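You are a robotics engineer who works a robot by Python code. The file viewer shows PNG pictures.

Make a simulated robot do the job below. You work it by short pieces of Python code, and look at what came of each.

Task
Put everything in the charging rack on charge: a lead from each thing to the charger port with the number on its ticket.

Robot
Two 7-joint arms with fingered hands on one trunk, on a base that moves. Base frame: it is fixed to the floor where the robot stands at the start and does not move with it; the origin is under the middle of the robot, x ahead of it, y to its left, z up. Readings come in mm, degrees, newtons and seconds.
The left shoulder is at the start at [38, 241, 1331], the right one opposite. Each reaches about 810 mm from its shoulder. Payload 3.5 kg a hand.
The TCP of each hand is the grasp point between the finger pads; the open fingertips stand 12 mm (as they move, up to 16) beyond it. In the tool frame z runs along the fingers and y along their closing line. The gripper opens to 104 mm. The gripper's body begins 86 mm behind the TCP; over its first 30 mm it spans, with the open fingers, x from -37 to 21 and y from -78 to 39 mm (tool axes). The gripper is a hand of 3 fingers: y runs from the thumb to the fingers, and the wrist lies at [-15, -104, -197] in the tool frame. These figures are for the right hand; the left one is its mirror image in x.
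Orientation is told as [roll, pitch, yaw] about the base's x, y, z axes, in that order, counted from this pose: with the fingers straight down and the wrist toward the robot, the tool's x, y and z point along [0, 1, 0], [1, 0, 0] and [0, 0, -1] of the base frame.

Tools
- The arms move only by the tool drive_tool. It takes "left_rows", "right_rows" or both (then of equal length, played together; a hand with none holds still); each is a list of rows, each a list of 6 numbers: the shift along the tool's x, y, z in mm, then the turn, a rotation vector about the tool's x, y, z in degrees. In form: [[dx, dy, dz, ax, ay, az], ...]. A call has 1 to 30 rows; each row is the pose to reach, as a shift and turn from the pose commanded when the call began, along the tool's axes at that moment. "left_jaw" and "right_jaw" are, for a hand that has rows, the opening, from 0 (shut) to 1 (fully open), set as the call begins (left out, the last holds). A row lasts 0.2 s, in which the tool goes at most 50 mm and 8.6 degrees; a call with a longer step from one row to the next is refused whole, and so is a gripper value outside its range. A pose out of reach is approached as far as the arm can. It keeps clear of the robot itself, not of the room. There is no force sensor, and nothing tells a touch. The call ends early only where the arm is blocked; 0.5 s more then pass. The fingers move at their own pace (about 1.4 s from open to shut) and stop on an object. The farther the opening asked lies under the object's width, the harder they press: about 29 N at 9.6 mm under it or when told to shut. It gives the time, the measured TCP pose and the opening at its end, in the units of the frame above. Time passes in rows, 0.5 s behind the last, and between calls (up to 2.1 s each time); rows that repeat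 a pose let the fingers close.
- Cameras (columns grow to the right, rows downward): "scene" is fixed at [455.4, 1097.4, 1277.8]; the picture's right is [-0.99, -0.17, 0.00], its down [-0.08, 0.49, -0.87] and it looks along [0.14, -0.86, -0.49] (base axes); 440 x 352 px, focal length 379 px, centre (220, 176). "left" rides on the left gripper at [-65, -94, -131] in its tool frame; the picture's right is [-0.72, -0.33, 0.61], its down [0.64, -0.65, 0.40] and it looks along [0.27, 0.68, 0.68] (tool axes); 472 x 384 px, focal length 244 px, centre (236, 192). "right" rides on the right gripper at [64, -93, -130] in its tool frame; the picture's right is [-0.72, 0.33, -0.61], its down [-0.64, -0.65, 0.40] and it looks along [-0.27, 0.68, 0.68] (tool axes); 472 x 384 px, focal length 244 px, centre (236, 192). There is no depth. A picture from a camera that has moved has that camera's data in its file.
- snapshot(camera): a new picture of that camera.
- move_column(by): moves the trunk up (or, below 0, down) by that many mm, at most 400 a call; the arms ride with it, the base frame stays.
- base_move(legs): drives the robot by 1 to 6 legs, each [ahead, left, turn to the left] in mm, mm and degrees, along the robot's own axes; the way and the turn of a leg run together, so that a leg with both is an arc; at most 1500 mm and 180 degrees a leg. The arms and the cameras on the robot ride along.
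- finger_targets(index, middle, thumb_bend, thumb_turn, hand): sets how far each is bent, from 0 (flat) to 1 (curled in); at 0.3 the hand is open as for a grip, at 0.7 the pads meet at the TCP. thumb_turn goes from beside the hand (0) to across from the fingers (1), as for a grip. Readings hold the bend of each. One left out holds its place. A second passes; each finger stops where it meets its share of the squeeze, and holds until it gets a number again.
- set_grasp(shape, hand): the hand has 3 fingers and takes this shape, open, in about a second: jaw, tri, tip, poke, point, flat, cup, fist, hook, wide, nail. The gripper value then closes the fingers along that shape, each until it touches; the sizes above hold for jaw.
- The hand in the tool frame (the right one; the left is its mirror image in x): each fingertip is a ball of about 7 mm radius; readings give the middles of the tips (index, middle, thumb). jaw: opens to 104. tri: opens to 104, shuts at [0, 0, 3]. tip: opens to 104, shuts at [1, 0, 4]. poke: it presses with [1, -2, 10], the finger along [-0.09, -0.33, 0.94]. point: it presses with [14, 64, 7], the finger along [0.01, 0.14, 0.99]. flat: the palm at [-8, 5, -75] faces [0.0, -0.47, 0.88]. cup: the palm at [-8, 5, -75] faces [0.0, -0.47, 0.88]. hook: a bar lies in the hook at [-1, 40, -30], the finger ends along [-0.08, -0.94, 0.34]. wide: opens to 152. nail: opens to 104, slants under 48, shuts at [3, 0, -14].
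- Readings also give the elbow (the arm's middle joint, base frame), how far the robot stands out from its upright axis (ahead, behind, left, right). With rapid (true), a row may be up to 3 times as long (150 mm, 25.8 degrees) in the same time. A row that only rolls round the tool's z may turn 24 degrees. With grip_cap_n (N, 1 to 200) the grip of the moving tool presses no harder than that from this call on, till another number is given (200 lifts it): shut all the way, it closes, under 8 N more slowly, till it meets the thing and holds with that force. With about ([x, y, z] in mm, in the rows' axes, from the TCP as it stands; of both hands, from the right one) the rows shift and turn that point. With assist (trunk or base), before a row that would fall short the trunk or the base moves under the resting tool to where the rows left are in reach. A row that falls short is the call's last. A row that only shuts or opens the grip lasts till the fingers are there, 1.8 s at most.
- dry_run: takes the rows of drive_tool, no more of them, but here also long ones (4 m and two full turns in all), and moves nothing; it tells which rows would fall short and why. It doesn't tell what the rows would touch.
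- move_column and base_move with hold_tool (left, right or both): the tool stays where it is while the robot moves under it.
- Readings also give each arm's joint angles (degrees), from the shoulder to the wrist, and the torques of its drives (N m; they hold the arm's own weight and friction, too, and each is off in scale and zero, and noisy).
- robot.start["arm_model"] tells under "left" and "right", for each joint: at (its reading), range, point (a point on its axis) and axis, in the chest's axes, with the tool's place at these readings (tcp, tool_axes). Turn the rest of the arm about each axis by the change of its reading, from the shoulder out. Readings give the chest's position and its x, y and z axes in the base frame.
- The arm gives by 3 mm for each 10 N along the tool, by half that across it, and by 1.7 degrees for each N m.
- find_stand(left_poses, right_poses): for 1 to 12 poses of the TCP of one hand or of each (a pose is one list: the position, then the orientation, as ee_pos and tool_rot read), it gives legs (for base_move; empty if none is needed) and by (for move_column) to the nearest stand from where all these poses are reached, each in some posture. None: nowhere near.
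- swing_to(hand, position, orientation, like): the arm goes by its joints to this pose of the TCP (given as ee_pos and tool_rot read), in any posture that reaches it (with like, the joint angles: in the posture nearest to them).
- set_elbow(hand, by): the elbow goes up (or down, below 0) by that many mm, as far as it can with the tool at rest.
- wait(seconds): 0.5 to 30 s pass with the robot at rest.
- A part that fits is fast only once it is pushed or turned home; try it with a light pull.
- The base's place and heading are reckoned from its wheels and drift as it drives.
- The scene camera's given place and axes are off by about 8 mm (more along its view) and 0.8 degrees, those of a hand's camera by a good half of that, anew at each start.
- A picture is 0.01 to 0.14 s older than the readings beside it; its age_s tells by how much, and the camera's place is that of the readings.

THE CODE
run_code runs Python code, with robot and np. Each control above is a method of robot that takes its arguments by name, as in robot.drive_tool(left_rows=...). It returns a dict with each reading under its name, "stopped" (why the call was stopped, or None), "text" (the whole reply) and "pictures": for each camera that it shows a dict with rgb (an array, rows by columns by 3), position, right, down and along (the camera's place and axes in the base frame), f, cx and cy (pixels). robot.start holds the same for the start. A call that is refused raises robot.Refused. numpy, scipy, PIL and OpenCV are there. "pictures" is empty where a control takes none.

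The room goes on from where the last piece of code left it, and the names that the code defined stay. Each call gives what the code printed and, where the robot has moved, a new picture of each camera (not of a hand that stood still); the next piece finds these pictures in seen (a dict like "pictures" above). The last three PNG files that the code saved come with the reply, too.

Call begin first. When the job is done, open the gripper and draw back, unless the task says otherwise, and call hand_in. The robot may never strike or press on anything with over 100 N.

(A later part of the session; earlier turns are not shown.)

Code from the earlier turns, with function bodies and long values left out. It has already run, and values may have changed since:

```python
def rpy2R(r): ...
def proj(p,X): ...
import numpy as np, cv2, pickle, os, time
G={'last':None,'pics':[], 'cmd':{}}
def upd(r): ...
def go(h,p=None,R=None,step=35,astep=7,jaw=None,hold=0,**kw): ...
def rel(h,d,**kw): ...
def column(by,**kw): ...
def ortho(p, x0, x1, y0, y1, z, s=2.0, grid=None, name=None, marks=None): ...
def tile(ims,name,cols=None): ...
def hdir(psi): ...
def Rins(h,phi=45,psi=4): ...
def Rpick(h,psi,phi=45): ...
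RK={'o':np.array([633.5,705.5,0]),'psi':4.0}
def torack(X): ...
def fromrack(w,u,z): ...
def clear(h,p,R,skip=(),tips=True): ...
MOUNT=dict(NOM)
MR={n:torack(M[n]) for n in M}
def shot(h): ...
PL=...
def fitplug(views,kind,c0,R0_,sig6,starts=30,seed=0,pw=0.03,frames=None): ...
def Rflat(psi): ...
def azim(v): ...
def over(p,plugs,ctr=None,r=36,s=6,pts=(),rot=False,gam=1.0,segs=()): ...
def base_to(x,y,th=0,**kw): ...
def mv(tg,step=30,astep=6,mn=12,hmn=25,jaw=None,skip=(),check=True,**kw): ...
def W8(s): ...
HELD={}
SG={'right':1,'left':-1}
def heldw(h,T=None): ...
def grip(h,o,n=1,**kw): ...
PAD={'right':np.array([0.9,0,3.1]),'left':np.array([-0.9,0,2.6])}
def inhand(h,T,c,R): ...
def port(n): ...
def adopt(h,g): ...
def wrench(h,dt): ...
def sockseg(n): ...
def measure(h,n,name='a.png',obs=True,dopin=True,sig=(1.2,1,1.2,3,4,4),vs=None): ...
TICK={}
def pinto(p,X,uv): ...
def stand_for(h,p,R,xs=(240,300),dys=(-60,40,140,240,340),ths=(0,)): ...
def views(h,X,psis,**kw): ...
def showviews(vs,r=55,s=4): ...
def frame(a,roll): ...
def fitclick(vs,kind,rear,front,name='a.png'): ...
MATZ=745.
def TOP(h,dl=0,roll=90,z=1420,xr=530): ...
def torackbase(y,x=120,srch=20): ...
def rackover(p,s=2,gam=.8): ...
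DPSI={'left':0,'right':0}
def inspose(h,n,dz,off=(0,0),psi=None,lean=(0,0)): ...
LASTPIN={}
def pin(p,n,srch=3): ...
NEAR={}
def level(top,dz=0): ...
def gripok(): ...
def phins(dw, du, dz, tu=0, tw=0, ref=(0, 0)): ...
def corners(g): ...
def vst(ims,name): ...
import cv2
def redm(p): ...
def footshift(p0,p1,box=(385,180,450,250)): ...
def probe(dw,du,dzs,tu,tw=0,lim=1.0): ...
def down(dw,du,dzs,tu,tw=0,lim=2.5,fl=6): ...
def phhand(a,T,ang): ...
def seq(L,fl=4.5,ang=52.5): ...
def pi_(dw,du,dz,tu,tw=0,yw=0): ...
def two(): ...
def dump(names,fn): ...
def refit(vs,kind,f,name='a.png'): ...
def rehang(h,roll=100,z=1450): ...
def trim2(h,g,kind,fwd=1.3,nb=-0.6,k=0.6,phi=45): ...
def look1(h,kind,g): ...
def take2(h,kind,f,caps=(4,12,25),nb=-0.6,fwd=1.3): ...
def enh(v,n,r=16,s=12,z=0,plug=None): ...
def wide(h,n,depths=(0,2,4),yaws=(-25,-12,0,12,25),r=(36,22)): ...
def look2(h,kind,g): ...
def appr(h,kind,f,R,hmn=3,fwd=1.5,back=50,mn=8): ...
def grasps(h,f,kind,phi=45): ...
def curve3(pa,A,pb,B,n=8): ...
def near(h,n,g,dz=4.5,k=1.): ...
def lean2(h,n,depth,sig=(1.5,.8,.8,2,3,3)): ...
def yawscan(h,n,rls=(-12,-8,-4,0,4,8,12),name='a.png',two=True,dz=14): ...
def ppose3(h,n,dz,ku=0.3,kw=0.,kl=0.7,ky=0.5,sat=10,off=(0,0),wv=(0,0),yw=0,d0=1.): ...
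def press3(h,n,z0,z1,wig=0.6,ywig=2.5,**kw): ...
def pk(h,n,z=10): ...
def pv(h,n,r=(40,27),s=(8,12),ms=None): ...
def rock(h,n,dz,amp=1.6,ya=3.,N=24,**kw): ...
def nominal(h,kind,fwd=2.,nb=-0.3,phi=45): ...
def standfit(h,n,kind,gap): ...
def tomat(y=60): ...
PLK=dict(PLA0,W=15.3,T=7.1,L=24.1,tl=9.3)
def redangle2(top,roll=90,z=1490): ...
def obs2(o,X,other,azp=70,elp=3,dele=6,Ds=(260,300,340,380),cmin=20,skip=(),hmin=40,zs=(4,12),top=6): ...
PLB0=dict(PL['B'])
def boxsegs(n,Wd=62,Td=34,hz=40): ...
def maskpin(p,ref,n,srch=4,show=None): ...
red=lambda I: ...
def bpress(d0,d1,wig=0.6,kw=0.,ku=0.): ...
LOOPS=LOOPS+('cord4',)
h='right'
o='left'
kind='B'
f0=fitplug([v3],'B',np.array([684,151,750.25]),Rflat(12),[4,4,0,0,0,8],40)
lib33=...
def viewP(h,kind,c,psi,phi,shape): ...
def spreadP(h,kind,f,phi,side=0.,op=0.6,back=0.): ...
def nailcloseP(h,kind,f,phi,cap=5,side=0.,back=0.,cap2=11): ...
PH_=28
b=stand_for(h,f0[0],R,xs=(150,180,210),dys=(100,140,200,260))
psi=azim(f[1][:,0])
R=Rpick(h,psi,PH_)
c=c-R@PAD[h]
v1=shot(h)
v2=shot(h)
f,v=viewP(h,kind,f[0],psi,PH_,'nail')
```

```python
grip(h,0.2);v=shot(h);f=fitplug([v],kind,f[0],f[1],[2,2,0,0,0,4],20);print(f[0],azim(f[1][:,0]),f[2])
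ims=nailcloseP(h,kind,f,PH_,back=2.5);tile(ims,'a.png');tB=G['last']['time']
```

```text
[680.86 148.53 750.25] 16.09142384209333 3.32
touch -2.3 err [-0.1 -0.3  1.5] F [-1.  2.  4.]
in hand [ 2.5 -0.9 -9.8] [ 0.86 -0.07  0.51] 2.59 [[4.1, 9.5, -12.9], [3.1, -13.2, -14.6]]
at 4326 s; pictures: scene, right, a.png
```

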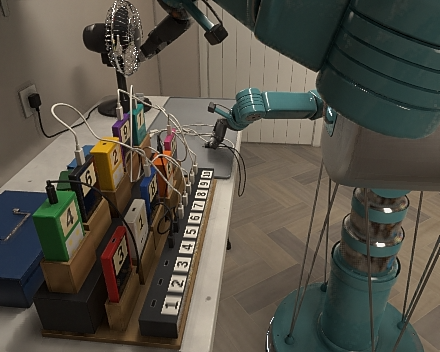

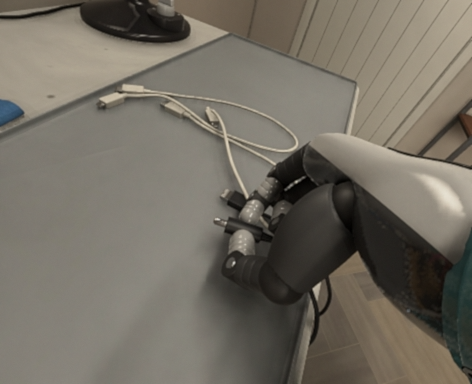

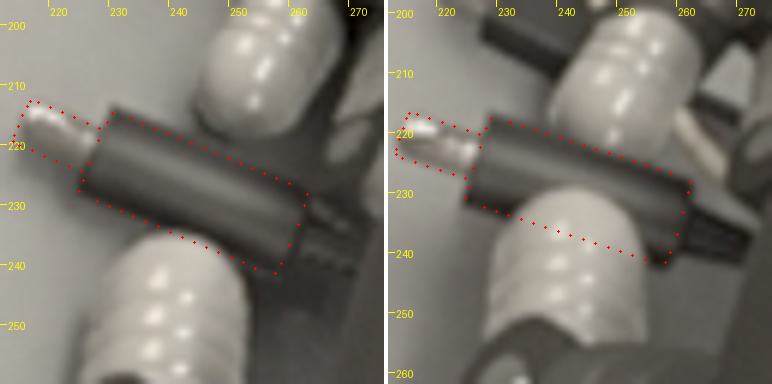

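```python
s=1;p,R=G['cmd'][h]
mv({h:[(np.array([690,140,850.]),R),(np.array([700,125,950.]),Rpick(h,90,25))]},step=18,mn=0)
base_to(160,75,hold_tool=h);T=TOP(h,0,100);c0=T[0]*[1,1,0];print(T[0])
mv({o:[(c0+[-40,260,1090],Rins(o,45,0)),(c0+[-90,200,1040],Rins(o,45,0))],h:[(c0+[20,50,1100],rpy2R([60,0,-10])),(c0+[10,50,1300],rpy2R([85,0,0]))]},step=22,jaw={o:0.06})
vl=shot('left');over(vl,[],np.array([690,100,790.]),r=110,s=4,rot=True,gam=.7).save('a.png');gripok()
```

```text
[ 685.9   44.2 1420. ]
right [4.0, 9.0, -14.1] [3.1, -13.2, -14.6]
at 4339 s; pictures: scene, right, left, a.png
```

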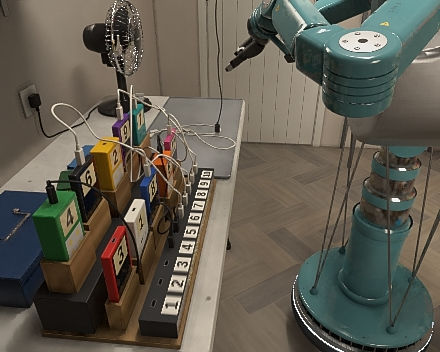

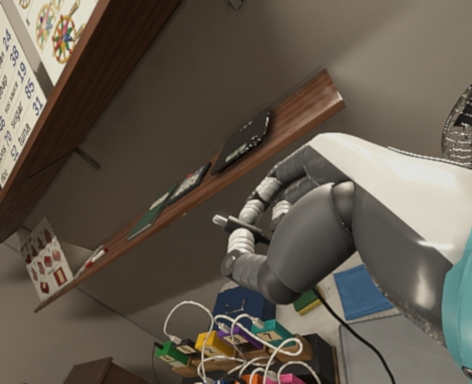

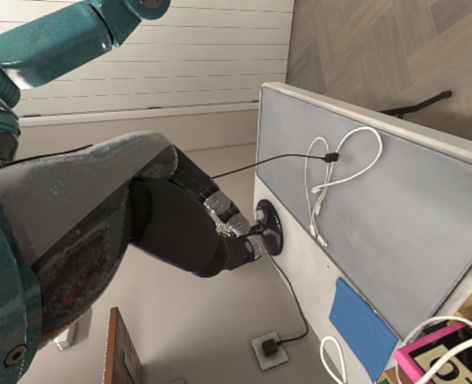

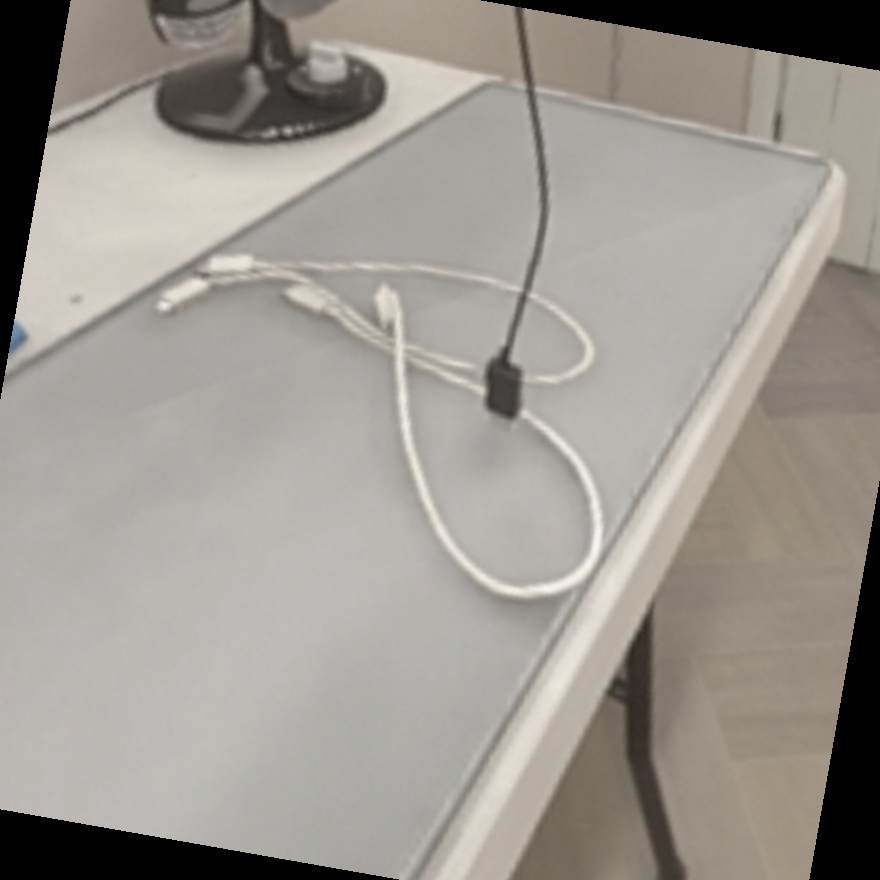

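```python
mv({h:T,o:(c0+[-70,170,980],Rins(o,45,0))},step=12);W8(5);gripok()
vs=views(o,T[0]-[0,0,520],(-35,30),up_=55);showviews(vs,r=45,s=6)
```

```text
right [4.0, 9.0, -14.1] [3.1, -13.2, -14.6]
at 4356 s; pictures: scene, right, left, a.png
```

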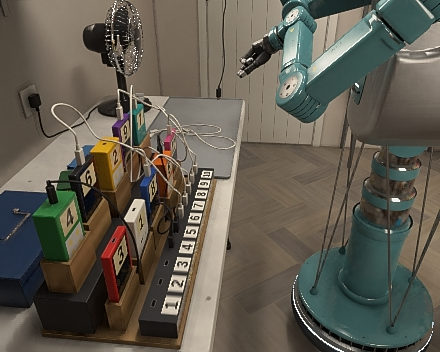

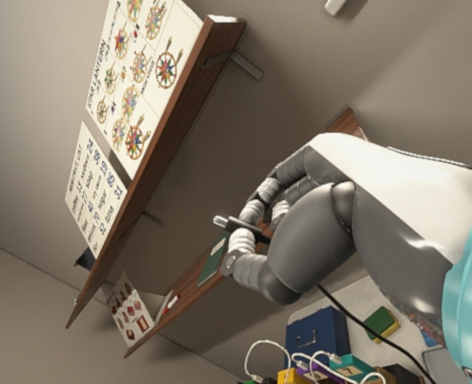

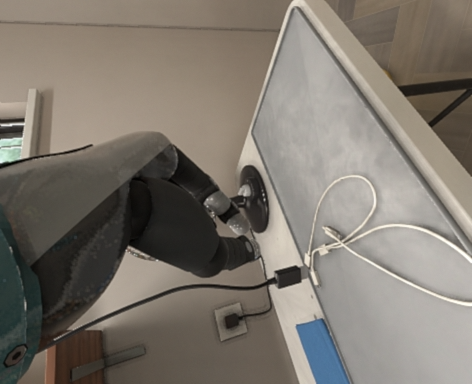

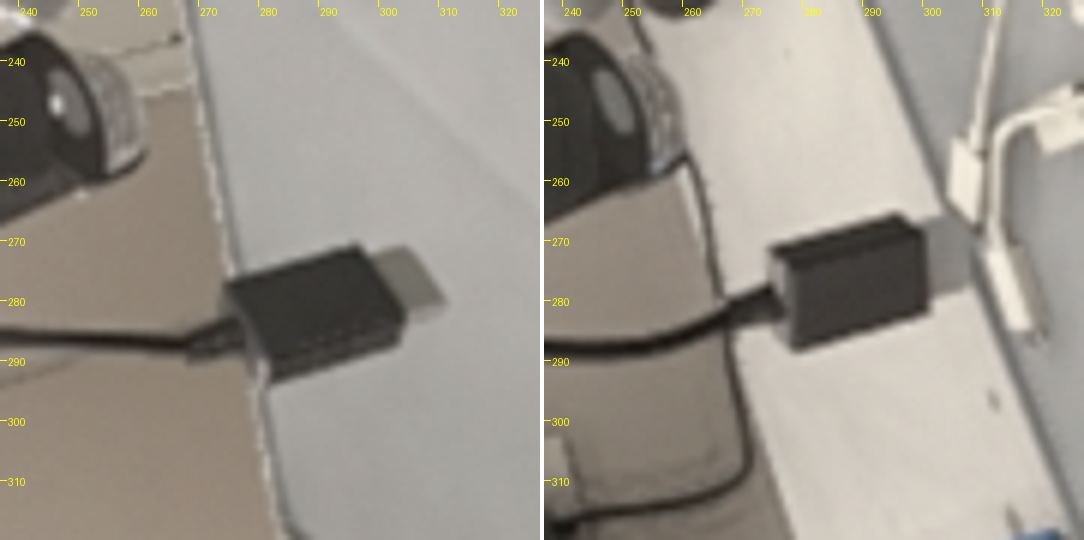

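```python
PL['A']=dict(PLK)
f=fitclick(vs,'A',[(278,285.5),(277,279.5)],[(300,279),(298.5,273.5)])
L=grasps(o,f,'A')
```

```text
A L 23.6 [0.27, 0.26] [0.19, 0.19] c [689.64  44.47 902.76] axis [ 0.01 -0.   -1.  ] az -32 [3.67, 3.75, 3.65, 3.34, 2.54, 3.46] 3.76
1 [  46.    0. -122.] z [ 0.61 -0.38 -0.7 ] ik 0.1 50 clr (129.5, 'front', 9) hh 339
-1 [44. -0. 58.] z [-0.59  0.38 -0.72] ik 86.3 3 clr (142.3, 'table', 11) hh 246
at 4356 s; pictures: a.png
```

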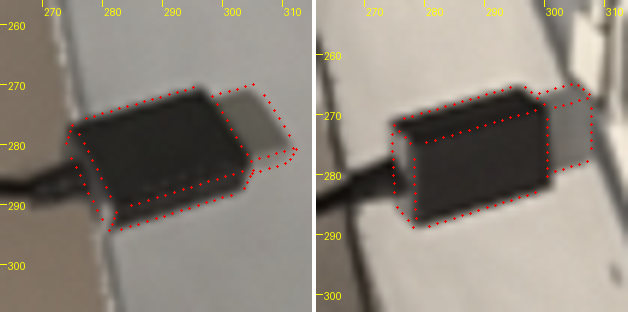

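```python
NEAR[o]=L[0]; take2(o,'A',f,nb=-0.3,fwd=1.5); gripok();tA=G['last']['time']
v=shot(h);k_,c_,R_=heldw(h,v['T']);g=fitplug([v],'B',c_,R_,[1,.6,1,0,3,3],14);T_=v['T'];print(T_[1].T@(g[0]-T_[0]),(T_[1].T@g[1])[:,0],g[2]);over(v,[('B',g[0],g[1])],r=32,s=6,gam=.7).save('b.png')
```

```text
pred {'fwd': 1.6, 'y': -0.5, 'n': 0.2, 'phi': 45.0, 'skew': 0.2, 'roll': -0.0} 
seen {'fwd': 1.1, 'y': -0.5, 'n': 1.1, 'phi': 45.1, 'skew': 0.6, 'roll': 7.7} 3.82
seen {'fwd': 1.2, 'y': 0.0, 'n': 0.4, 'phi': 45.1, 'skew': -0.1, 'roll': 2.4} 3.71
left {'fwd': 1.7, 'y': -0.2, 'n': -0.1, 'phi': 45.3, 'skew': -1.1, 'roll': 1.5} 3.29
8.5 [[-0.5, 11.7, 3.6], [9.6, -1.9, -58.5], [0.4, -13.7, 2.0]]
right [3.1, 8.1, -13.0] [3.1, -13.2, -14.6]
left [-0.5, 11.7, 3.6] [0.4, -13.7, 2.0]
[ 2.7  -1.32 -9.38] [ 0.88 -0.05  0.48] 2.66
at 4369 s; pictures: scene, left, a.png, b.png
```

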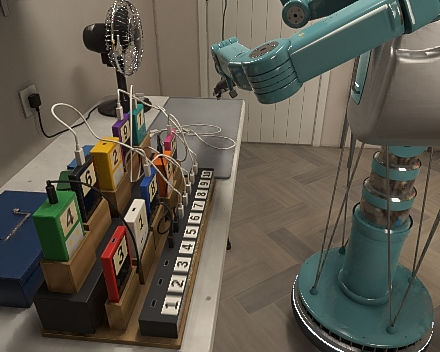

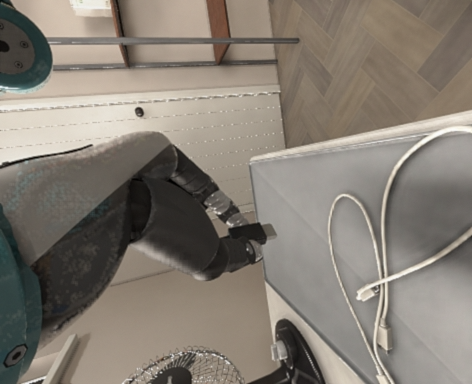

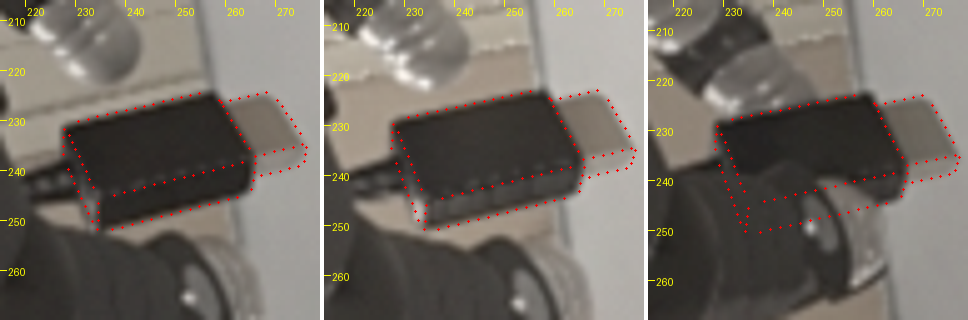

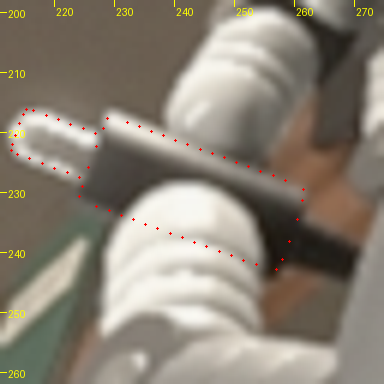

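```python
HELD[h]=('B',T_[1].T@(g[0]-T_[0]),T_[1].T@g[1])
level('right');column(60);gripok()
vs=torackbase(610,150,25);gripok()
w=hdir(RK['psi']); uu=-hdir(RK['psi']+90)
tile([rackover(v) for v in vs],'a.png');print(G['last']['chest position'],[torack(G['cmd'][q][0]) for q in ('left','right')])
n='d2';PL['B']=dict(PLB0,tl=9.0,tw=5.0,tt=5.0);print(DPSI)
for dp in (-12,0,10):
    ps=inspose(h,n,3,psi=RK['psi']+dp);print(dp,torack(ps[0]).round(),clear(h,*ps,('back',)),clear(h,*ps,LOOPS+('back',)),torack(ps[0]+ps[1]@MOUNT[h][0]).round())
```

```text
right [3.1, 8.1, -13.0] [3.1, -13.2, -14.6]
left [-0.5, 11.7, 3.6] [-0.3, -15.0, 3.1]
reloc n 6 shift [3.1  7.37 0.32 0.2 ] err med/max 0.23 0.37
reloc n 7 shift [-0.14  0.03  0.1   0.22] err med/max 0.25 0.91
{'o': array([582.48, 757.45,   0.74]), 'psi': np.float64(11.163128775052389)}
right [3.3, 8.4, -12.8] [2.1, -13.0, -14.9]
left [-0.5, 11.7, 3.6] [-0.3, -15.0, 3.1]
[177.8, 613.1, 1276.9] [array([  11.11,    0.1 , 1129.66]), array([ -41.84,  276.17, 1129.56])]
{'left': 0, 'right': -12}
-12 [141. 207. 987.] (11.7, 'arch8', 0) (32.7, 'd6plug', 1) [-31. 277. 984.]
0 [140. 205. 987.] (11.7, 'arch8', 0) (40.1, 'd6plug', 1) [-12. 309. 984.]
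10 [140. 204. 987.] (11.7, 'arch8', 0) (28.9, 'd5plug', 9) [  7. 332. 984.]
at 4386 s; pictures: scene, right, left, a.png
```

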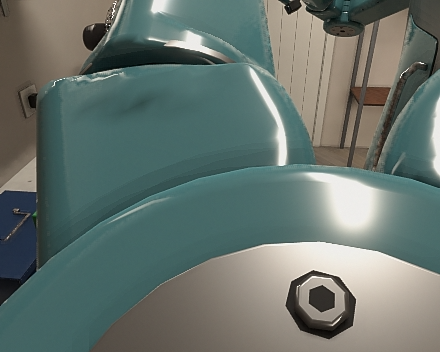

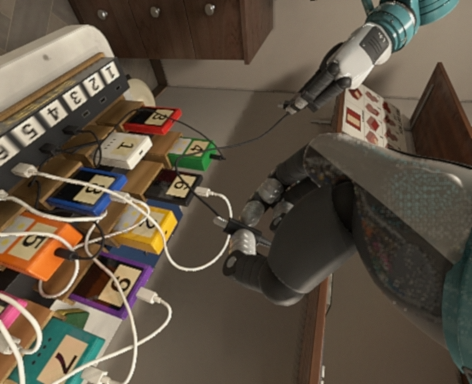

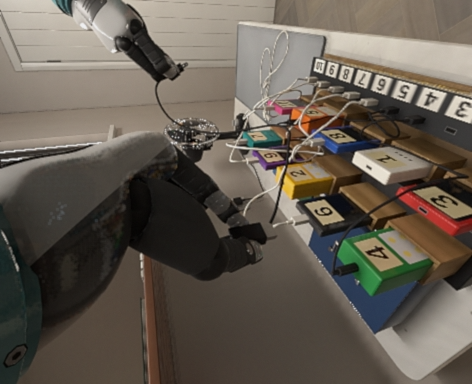

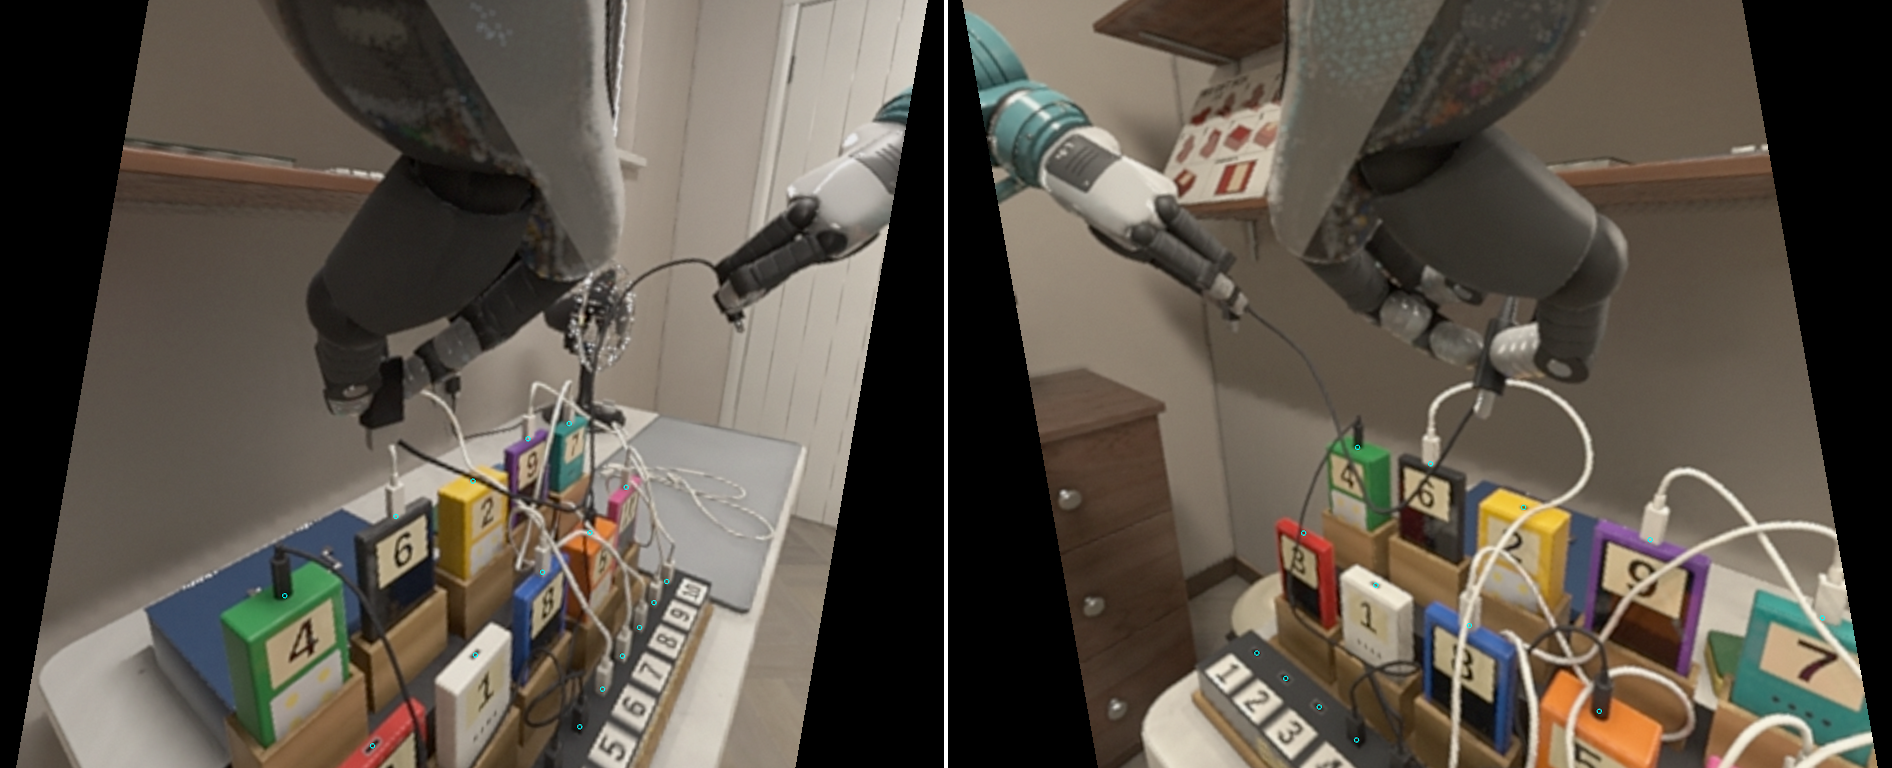

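```python
DPSI['right']=-5
ps=inspose(h,n,3)
OB=obs2(o,port(n),ps,azp=58,elp=8,dele=7,Ds=(260,300,340),skip=('cord4',))
```

```text
obs [ 111.   45. 1072.] cam [ -25.  -54. 1006.] el,az,D,clr,hh,phi,dps,uv [8, 59, 300, 64, 66, 0, 0, 200, 70]
obs [  69.   85. 1078.] cam [ -36.  -46. 1012.] el,az,D,clr,hh,phi,dps,uv [9, 56, 300, 74, 57, 0, 15, 140, 130]
obs [  91.   11. 1077.] cam [ -45.  -88. 1012.] el,az,D,clr,hh,phi,dps,uv [8, 59, 340, 75, 102, 0, 0, 200, 70]
obs [ 35. 120. 993.] cam [ -46.  -41. 1004.] el,az,D,clr,hh,phi,dps,uv [7, 54, 300, 58, 44, 30, 30, 200, 270]
obs [  48.   52. 1084.] cam [ -58.  -79. 1019.] el,az,D,clr,hh,phi,dps,uv [9, 56, 340, 101, 95, 0, 15, 140, 130]
obs [ 12.  88. 998.] cam [ -69.  -73. 1009.] el,az,D,clr,hh,phi,dps,uv [7, 54, 340, 82, 76, 30, 30, 200, 270]
at 4386 s; pictures: none, as the robot has not moved
```

```python
ob=OB[1]
mv({h:[(fromrack(60,265,1130),ps[1]),(ps[0]+[0,0,110]-25*w,ps[1]),(ps[0]+[0,0,35],ps[1])],o:[(fromrack(55,20,1140),ob[1]),(ob[0]+[0,0,50]-30*uu,ob[1]),ob]},step=14,skip=LOOPS)
a_=shot('left');b_=shot('right');tile([rackover(a_),rackover(b_)],'a.png');gripok()
```

```text
right [4.1, 7.9, -14.4] [3.2, -13.0, -14.6]
left [-0.5, 11.7, 3.6] [-0.3, -15.0, 3.1]
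at 4391 s; pictures: scene, right, left, a.png
```

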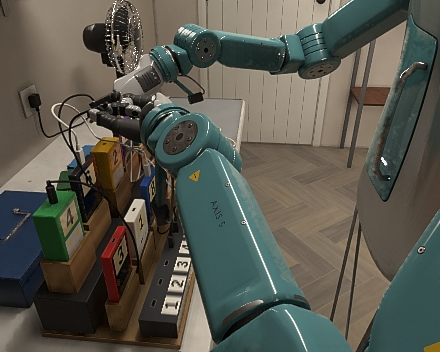

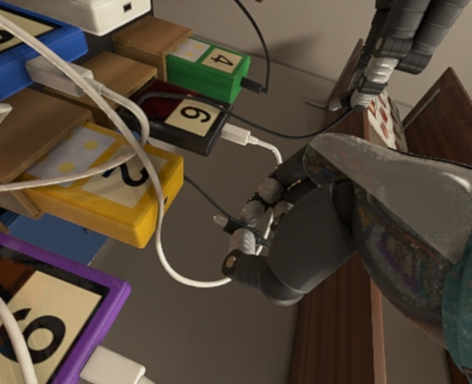

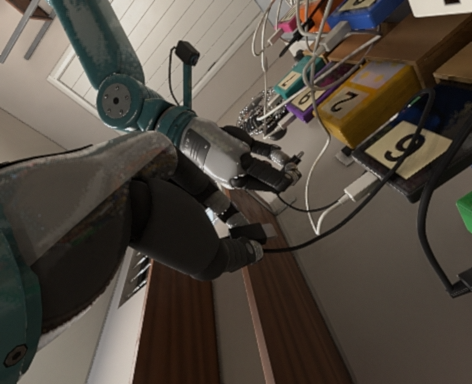

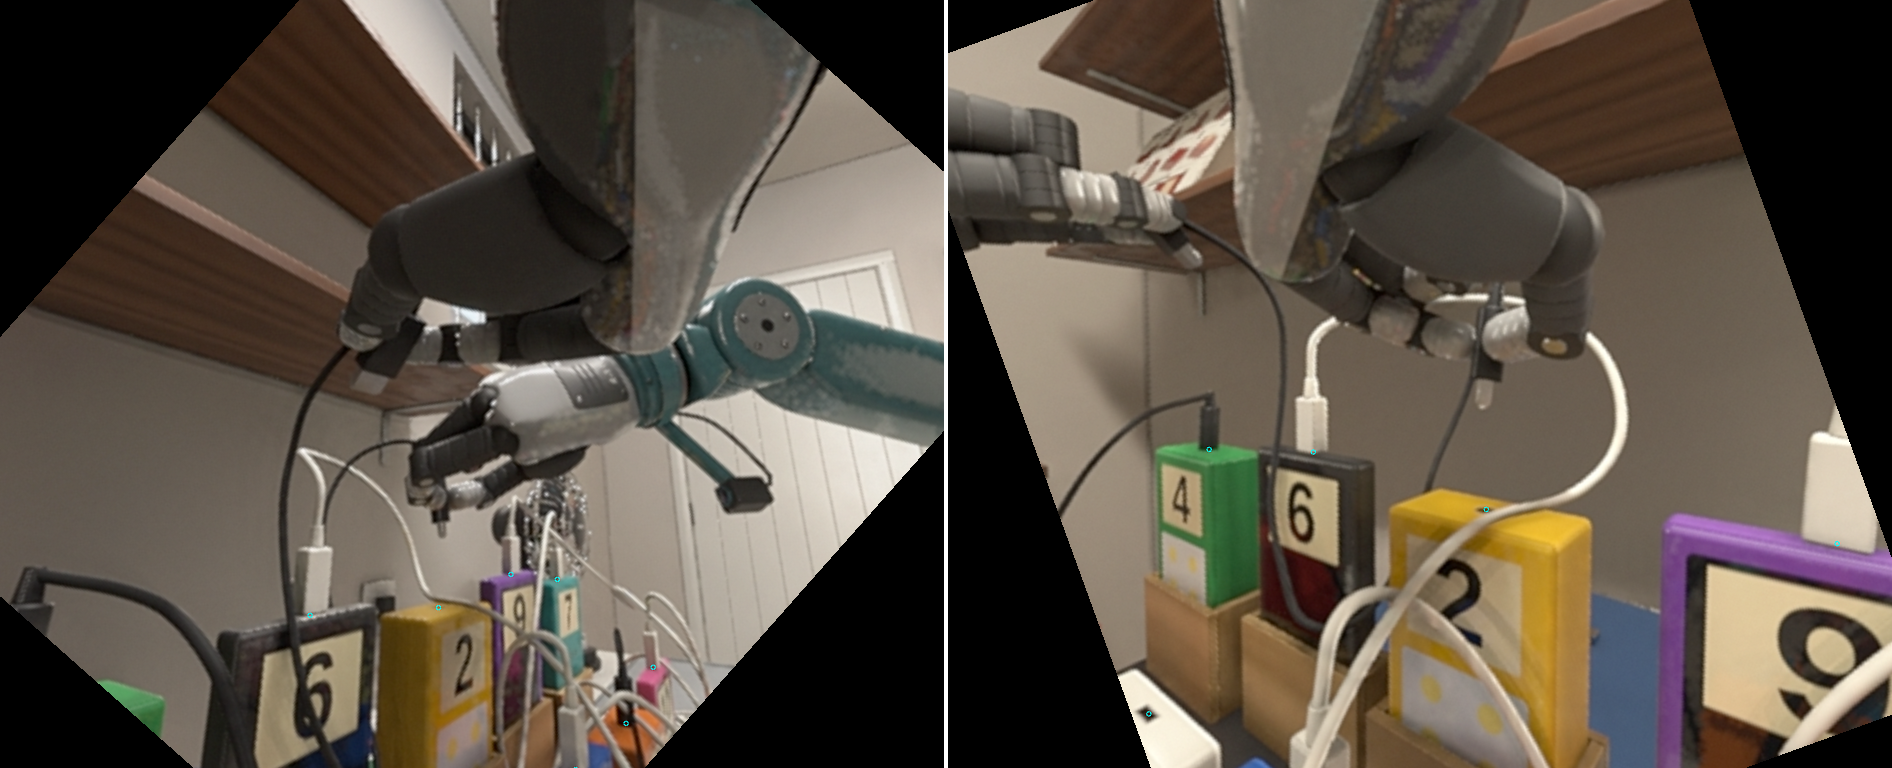

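```python
LASTPIN.clear()
mv({h:inspose(h,n,8)},step=6,mn=-5,skip=LOOPS);W8(.5)
g,vs=measure(h,n,sig=(1,.8,1.2,2,2.5,2.5));print(inhand(h,vs[0]['T'],g[0],g[1]))
tile([over(v,[('B',g[0],g[1])],port(n)+[0,0,4],r=r_,s=s_,rot=True,gam=.6,segs=sockseg(n)) for v,r_,s_ in zip(vs,(60,36),(6,10))],'b.png')
```

```text
no pin in right
d2 tip(w,u,z) [-2.01 -0.94  7.47] pred [-0.4  0.   7.8] lean(w,u) -5.0 -2.5 yaw -5.0 sc 2.93 pins [[0.0], [0.1, 0.2, -0.3]]
{'fwd': -2.9, 'y': -1.4, 'n': -12.4, 'phi': 23.4, 'skew': -0.7, 'roll': 0.2}
at 4393 s; pictures: scene, right, a.png, b.png
```

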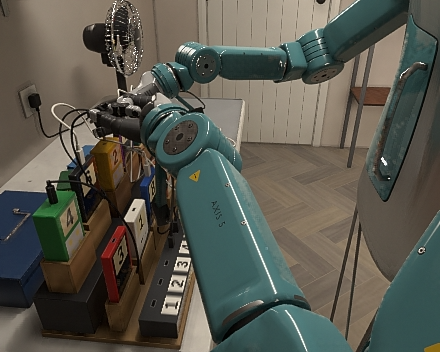

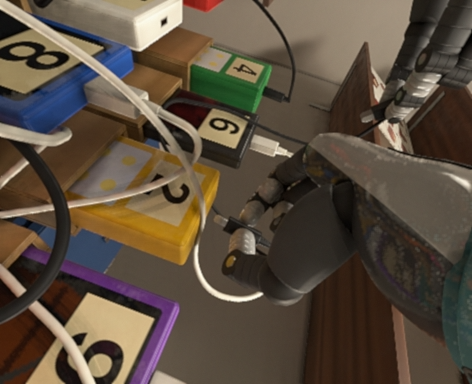

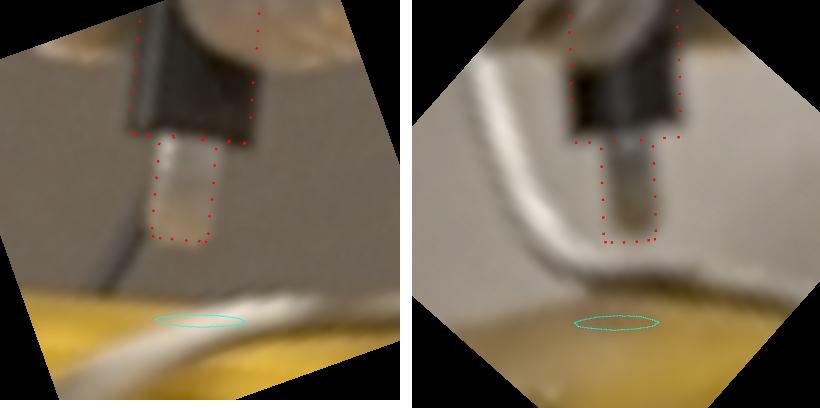

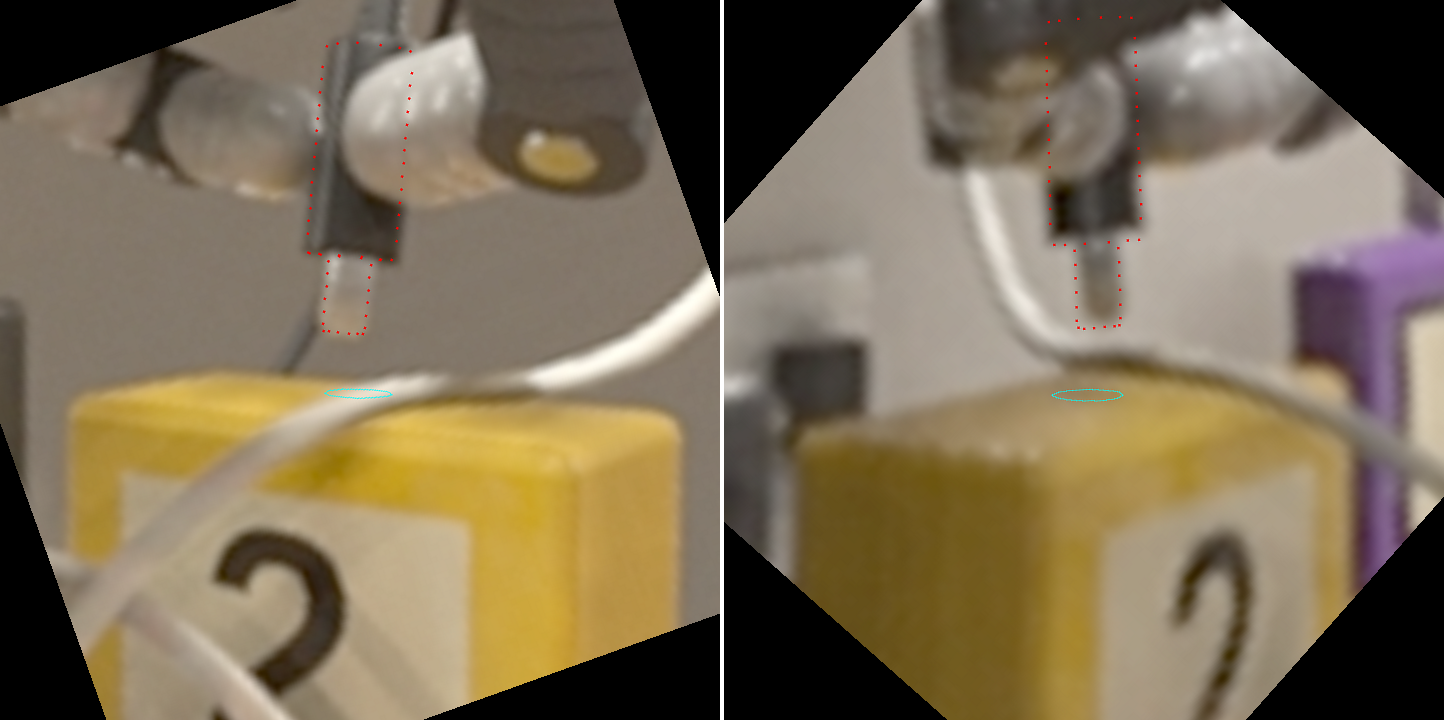

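```python
A_,B_=maskpin(vs[0],vs[1],n,show='b.png');print(TICK[n][0])
blue=lambda I:(I[...,2]-I[...,0]*0.3)
def edges(I,f_,rowsets,colsets):
    for rows in rowsets:
        pr=f_(I)[rows[0]:rows[1]].mean(0);d=np.gradient(cv2.GaussianBlur(pr[None].astype(np.float32),(0,0),1.5)[0])
        i=8+np.argmax(d[8:30]);j=95+np.argmin(d[95:118]);print(rows,'left',i/2-31,'right',j/2-31)
    for cols in colsets:
        pr=f_(I)[:,cols[0]:cols[1]].mean(1);d=np.gradient(cv2.GaussianBlur(pr[None].astype(np.float32),(0,0),1.5)[0])
        i=18+np.argmax(d[18:36]);j=88+np.argmin(d[88:106]);print(cols,'top',i/2-5,'bottom',j/2-5)
for nm,I in (('L',A_),('R',B_)):
    print(nm);edges(I,blue,((30,38),(50,60),(80,94)),((22,32),(85,100)))
```

```text
113.93641099747043
L
(30, 38) left -22.5 right 23.0
(50, 60) left -22.5 right 23.0
(80, 94) left -23.0 right 23.0
(22, 32) top 9.0 bottom 44.5
(85, 100) top 8.5 bottom 44.0
R
(30, 38) left -23.0 right 23.0
(50, 60) left -25.0 right 23.0
(80, 94) left -23.0 right 23.0
(22, 32) top 9.5 bottom 45.5
(85, 100) top 9.5 bottom 39.5
at 4393 s; pictures: b.png
```

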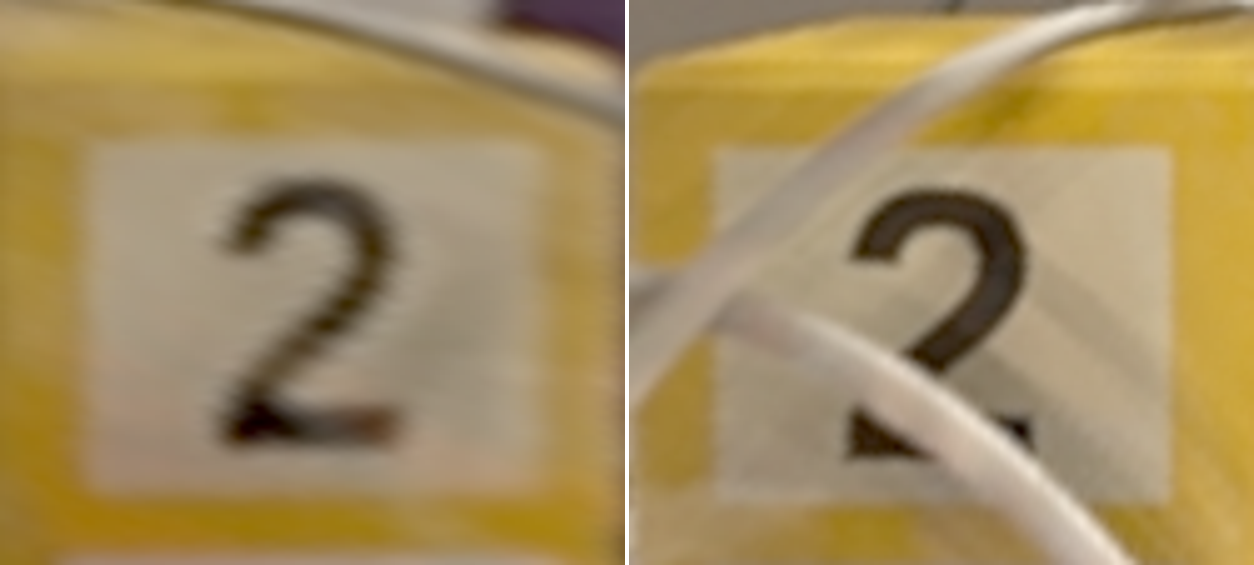

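```python
w_=TICK[n][0];X=fromrack(w_,MR[n][1],MR[n][2]-23);Yy=fromrack(w_,MR[n][1]-0.1,MR[n][2]-23-0.9)
sh=pinto(vs[0],X,proj(vs[0],Yy));print(sh);LASTPIN[('right',n)]=sh
g,vs=measure(h,n,name=None,sig=(1,.8,1.2,2,4,4));adopt(h,g)
go(h,*inspose(h,n,3.5),step=2);W8(.5)
g,vs=measure(h,n,sig=(1,.8,.8,2,2.5,2.5));print(HELD[h][1],G['last'][h+'_fingertips'][0::2],G['last']['time']-tB)
```

```text
[0.23 0.11 0.81]
no pin in right
d2 tip(w,u,z) [-2.24 -0.8   8.12] pred [-0.4  0.   7.8] lean(w,u) -6.5 -1.9 yaw -5.0 sc 3.04 pins [[0.2, 0.1, 0.8], [0.1, 0.2, -0.3]]
d2 tip(w,u,z) [-0.37 -0.78  3.41] pred [ 0.1 -0.6  3.5] lean(w,u) -0.7 -1.2 yaw -5.1 sc 2.86 pins [[0.2, -0.1, 0.3], [0.1, 0.2, -0.3]]
[ 2.27 -1.15 -8.97] [[4.1, 7.9, -14.4], [3.2, -13.0, -14.6]] 68.20000000000073
at 4394 s; pictures: scene, right, a.png
```

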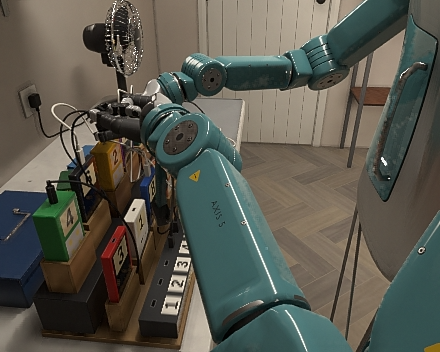

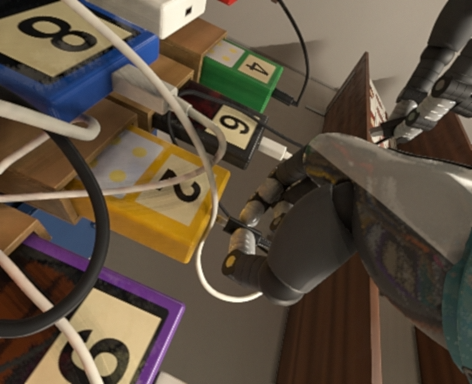

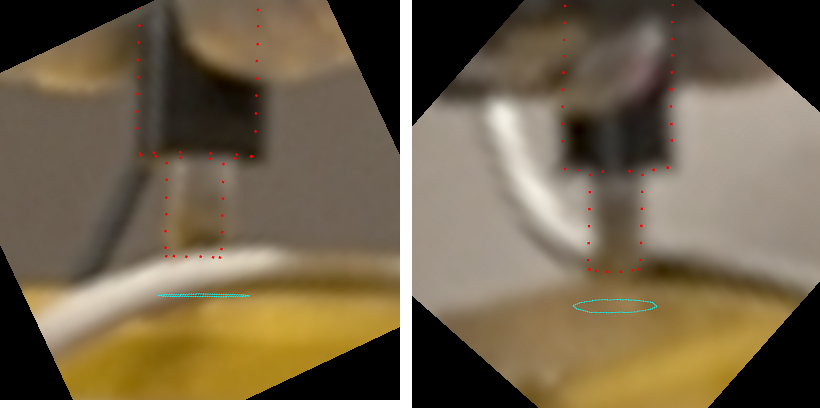

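```python
adopt(h,g)
kwB=dict(ku=0.05,kl=0.,ky=0.,sat=9,d0=2.,off=(0.1,-0.2))
press3(h,n,1.5,-6,ywig=0,wig=0.7,**kwB)
g=standfit(h,n,'B',4.5)
```

```text
dz -6 err [0.4 1.1 2. ] F [-3.  2.  5.] [[5.0, 8.4, -13.0], [2.8, -12.0, -14.8]]
ctr [ 1.   0.5 17.3] gap 5.0 lean(w,u) -1.4 -1.5 2.56 {'fwd': -2.5, 'y': -2.9, 'n': -11.9, 'phi': 19.7, 'skew': 0.7, 'roll': -0.0}
at 4399 s; pictures: scene, right, a.png
```

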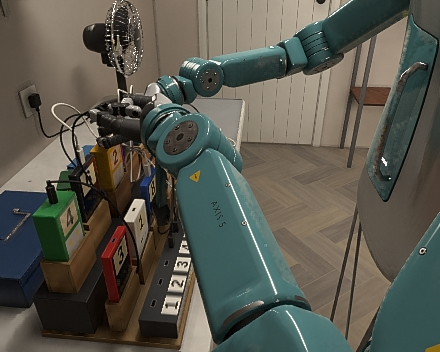

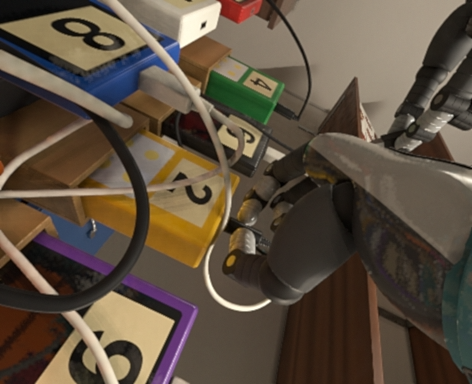

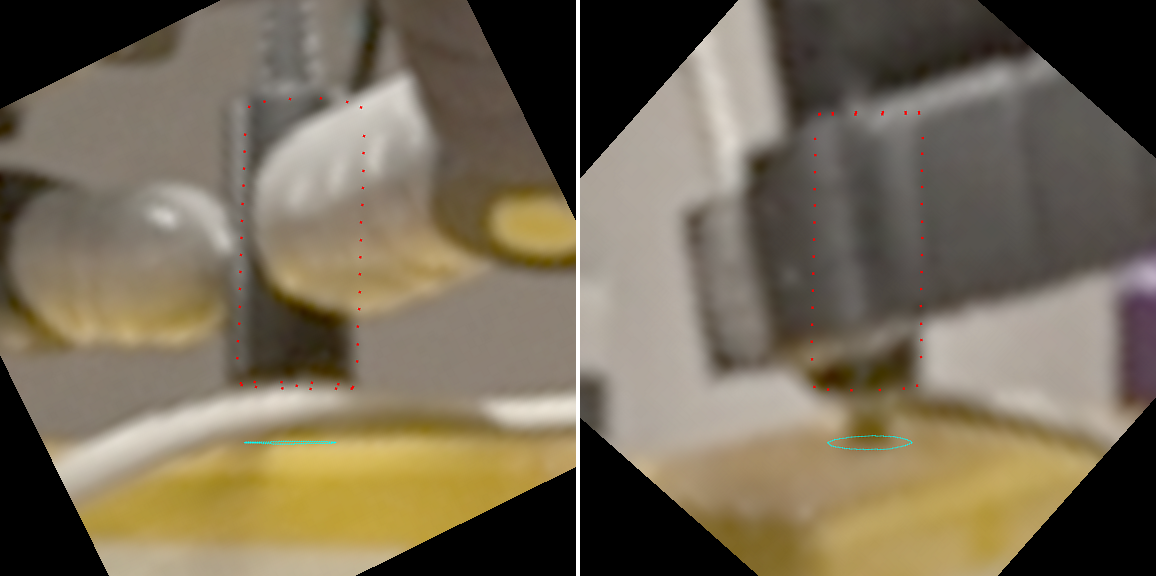

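```python
kwB=dict(ku=0.05,kl=0.,ky=0.,sat=9,d0=2.,off=(0.0,0.0))
rock(h,n,-8,amp=1.0,ya=2,N=12,**kwB)
g=standfit(h,n,'B',4.3)
```

```text
rock -8 err [-0.3  0.1  1. ] F [-2.  2.  4.] [[4.7, 8.2, -14.5], [3.2, -12.1, -15.4]]
ctr [-0.3 -0.1 17.1] gap 4.8 lean(w,u) 3.0 -0.9 2.34 {'fwd': -5.4, 'y': -1.5, 'n': -11.9, 'phi': 23.9, 'skew': 0.2, 'roll': 0.3}
at 4402 s; pictures: scene, a.png
```

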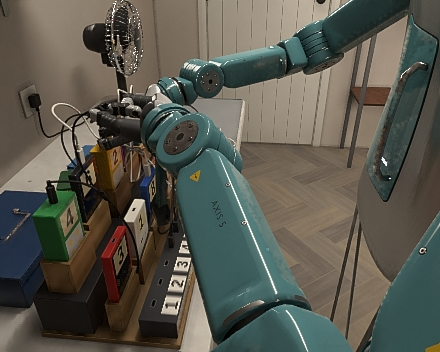

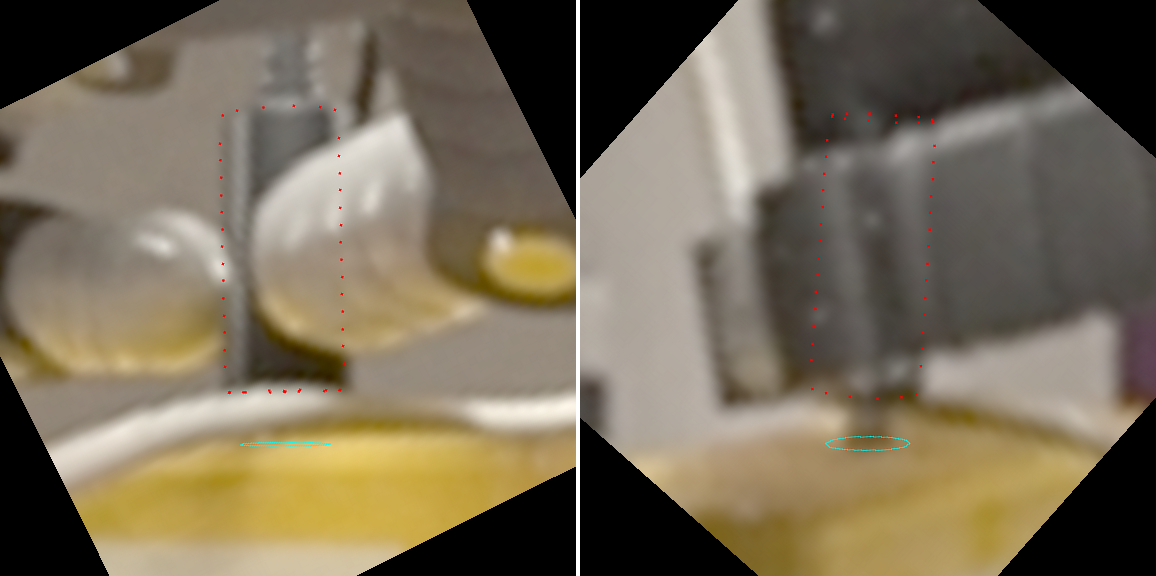

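```python
p0,Rc=G['cmd'][h]
go(h,p0+[0,0,1.5],Rc,step=1)
grip(h,0.17,grip_cap_n=11)
p0,Rc=G['cmd'][h];go(h,p0+[0,0,7.0]+2.0*w,Rc,step=1.5);W8(.5)
g=standfit(h,n,'B',4.4);print(G['last'][h+'_fingertips'][0::2])
vv=pin(shot(h),n);Tp=(vv['T'][0]+vv.get('pinshift',0),vv['T'][1]);ftm=Tp[0]+Tp[1]@np.array([3.7,-1.9,-14.4]);print('fingertip mid - plug ctr',torack(ftm)-torack(g[0]))
```

```text
ctr [-0.2 -0.7 16.6] gap 4.3 lean(w,u) 1.6 2.1 3.13 {'fwd': 2.5, 'y': -0.4, 'n': -15.3, 'phi': 22.5, 'skew': -2.6, 'roll': 0.1}
[[3.0, 16.3, -13.4], [3.5, -17.1, -15.1]]
fingertip mid - plug ctr [-2.74  1.58  6.37]
at 4406 s; pictures: scene, right, a.png
```

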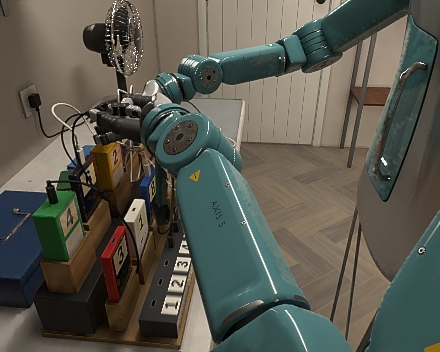

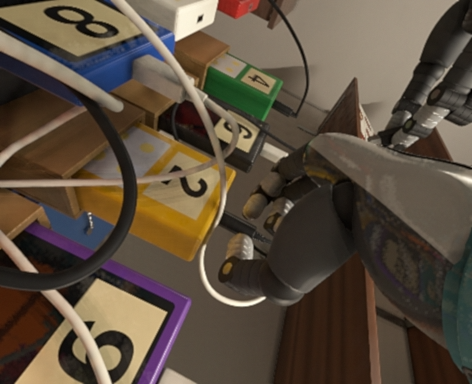

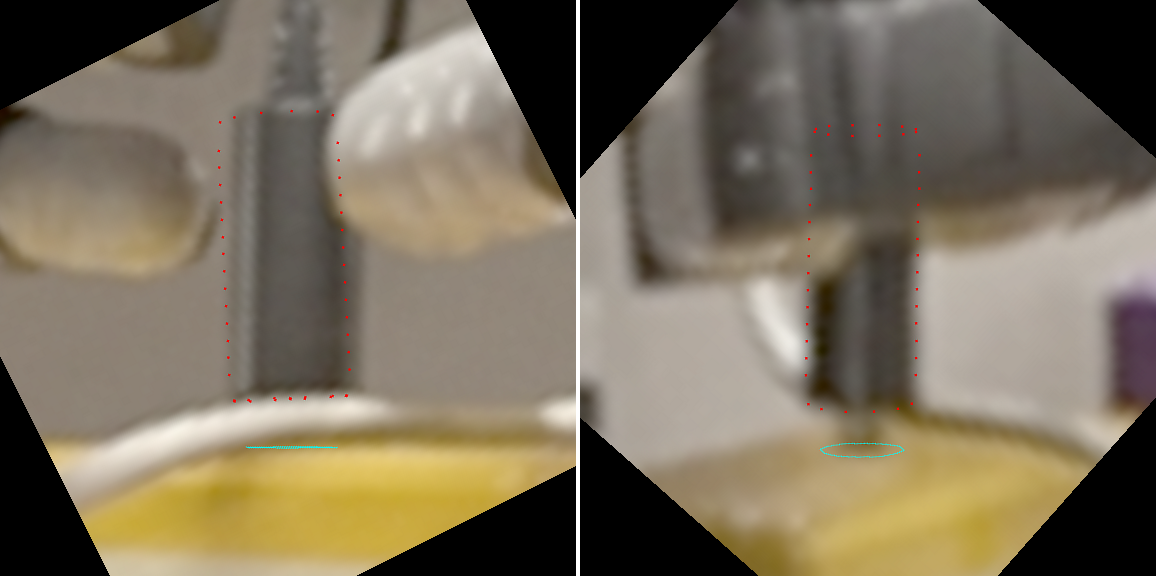

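```python
p0,Rc=G['cmd'][h];go(h,p0+[0,0,-0.7]+2.8*w-0.6*uu,Rc,step=1.5)
for cap in (6,14,24): grip(h,0.0,grip_cap_n=cap)
print(G['last'][h+'_fingertips'][0::2])
adopt(h,(port(n)+[0,0,PL['B']['L']/2+4.4],frame(np.array([0,0,-1.]),0)))
p0,Rc=G['cmd'][h];t0=np.array(G['last'][h+'_joint torques'])
bpress(0,7,kw=0.05,ku=0.15)
vs=pv(h,n,r=(36,24),s=(8,12))
```

```text
[[4.1, 8.3, -14.4], [3.0, -11.7, -16.5]]
7 err [-0.9  0.3  3.1] F [-0.  1.  5.] [[4.1, 8.3, -14.4], [2.1, -11.4, -16.0]]
at 4412 s; pictures: scene, right, a.png
```

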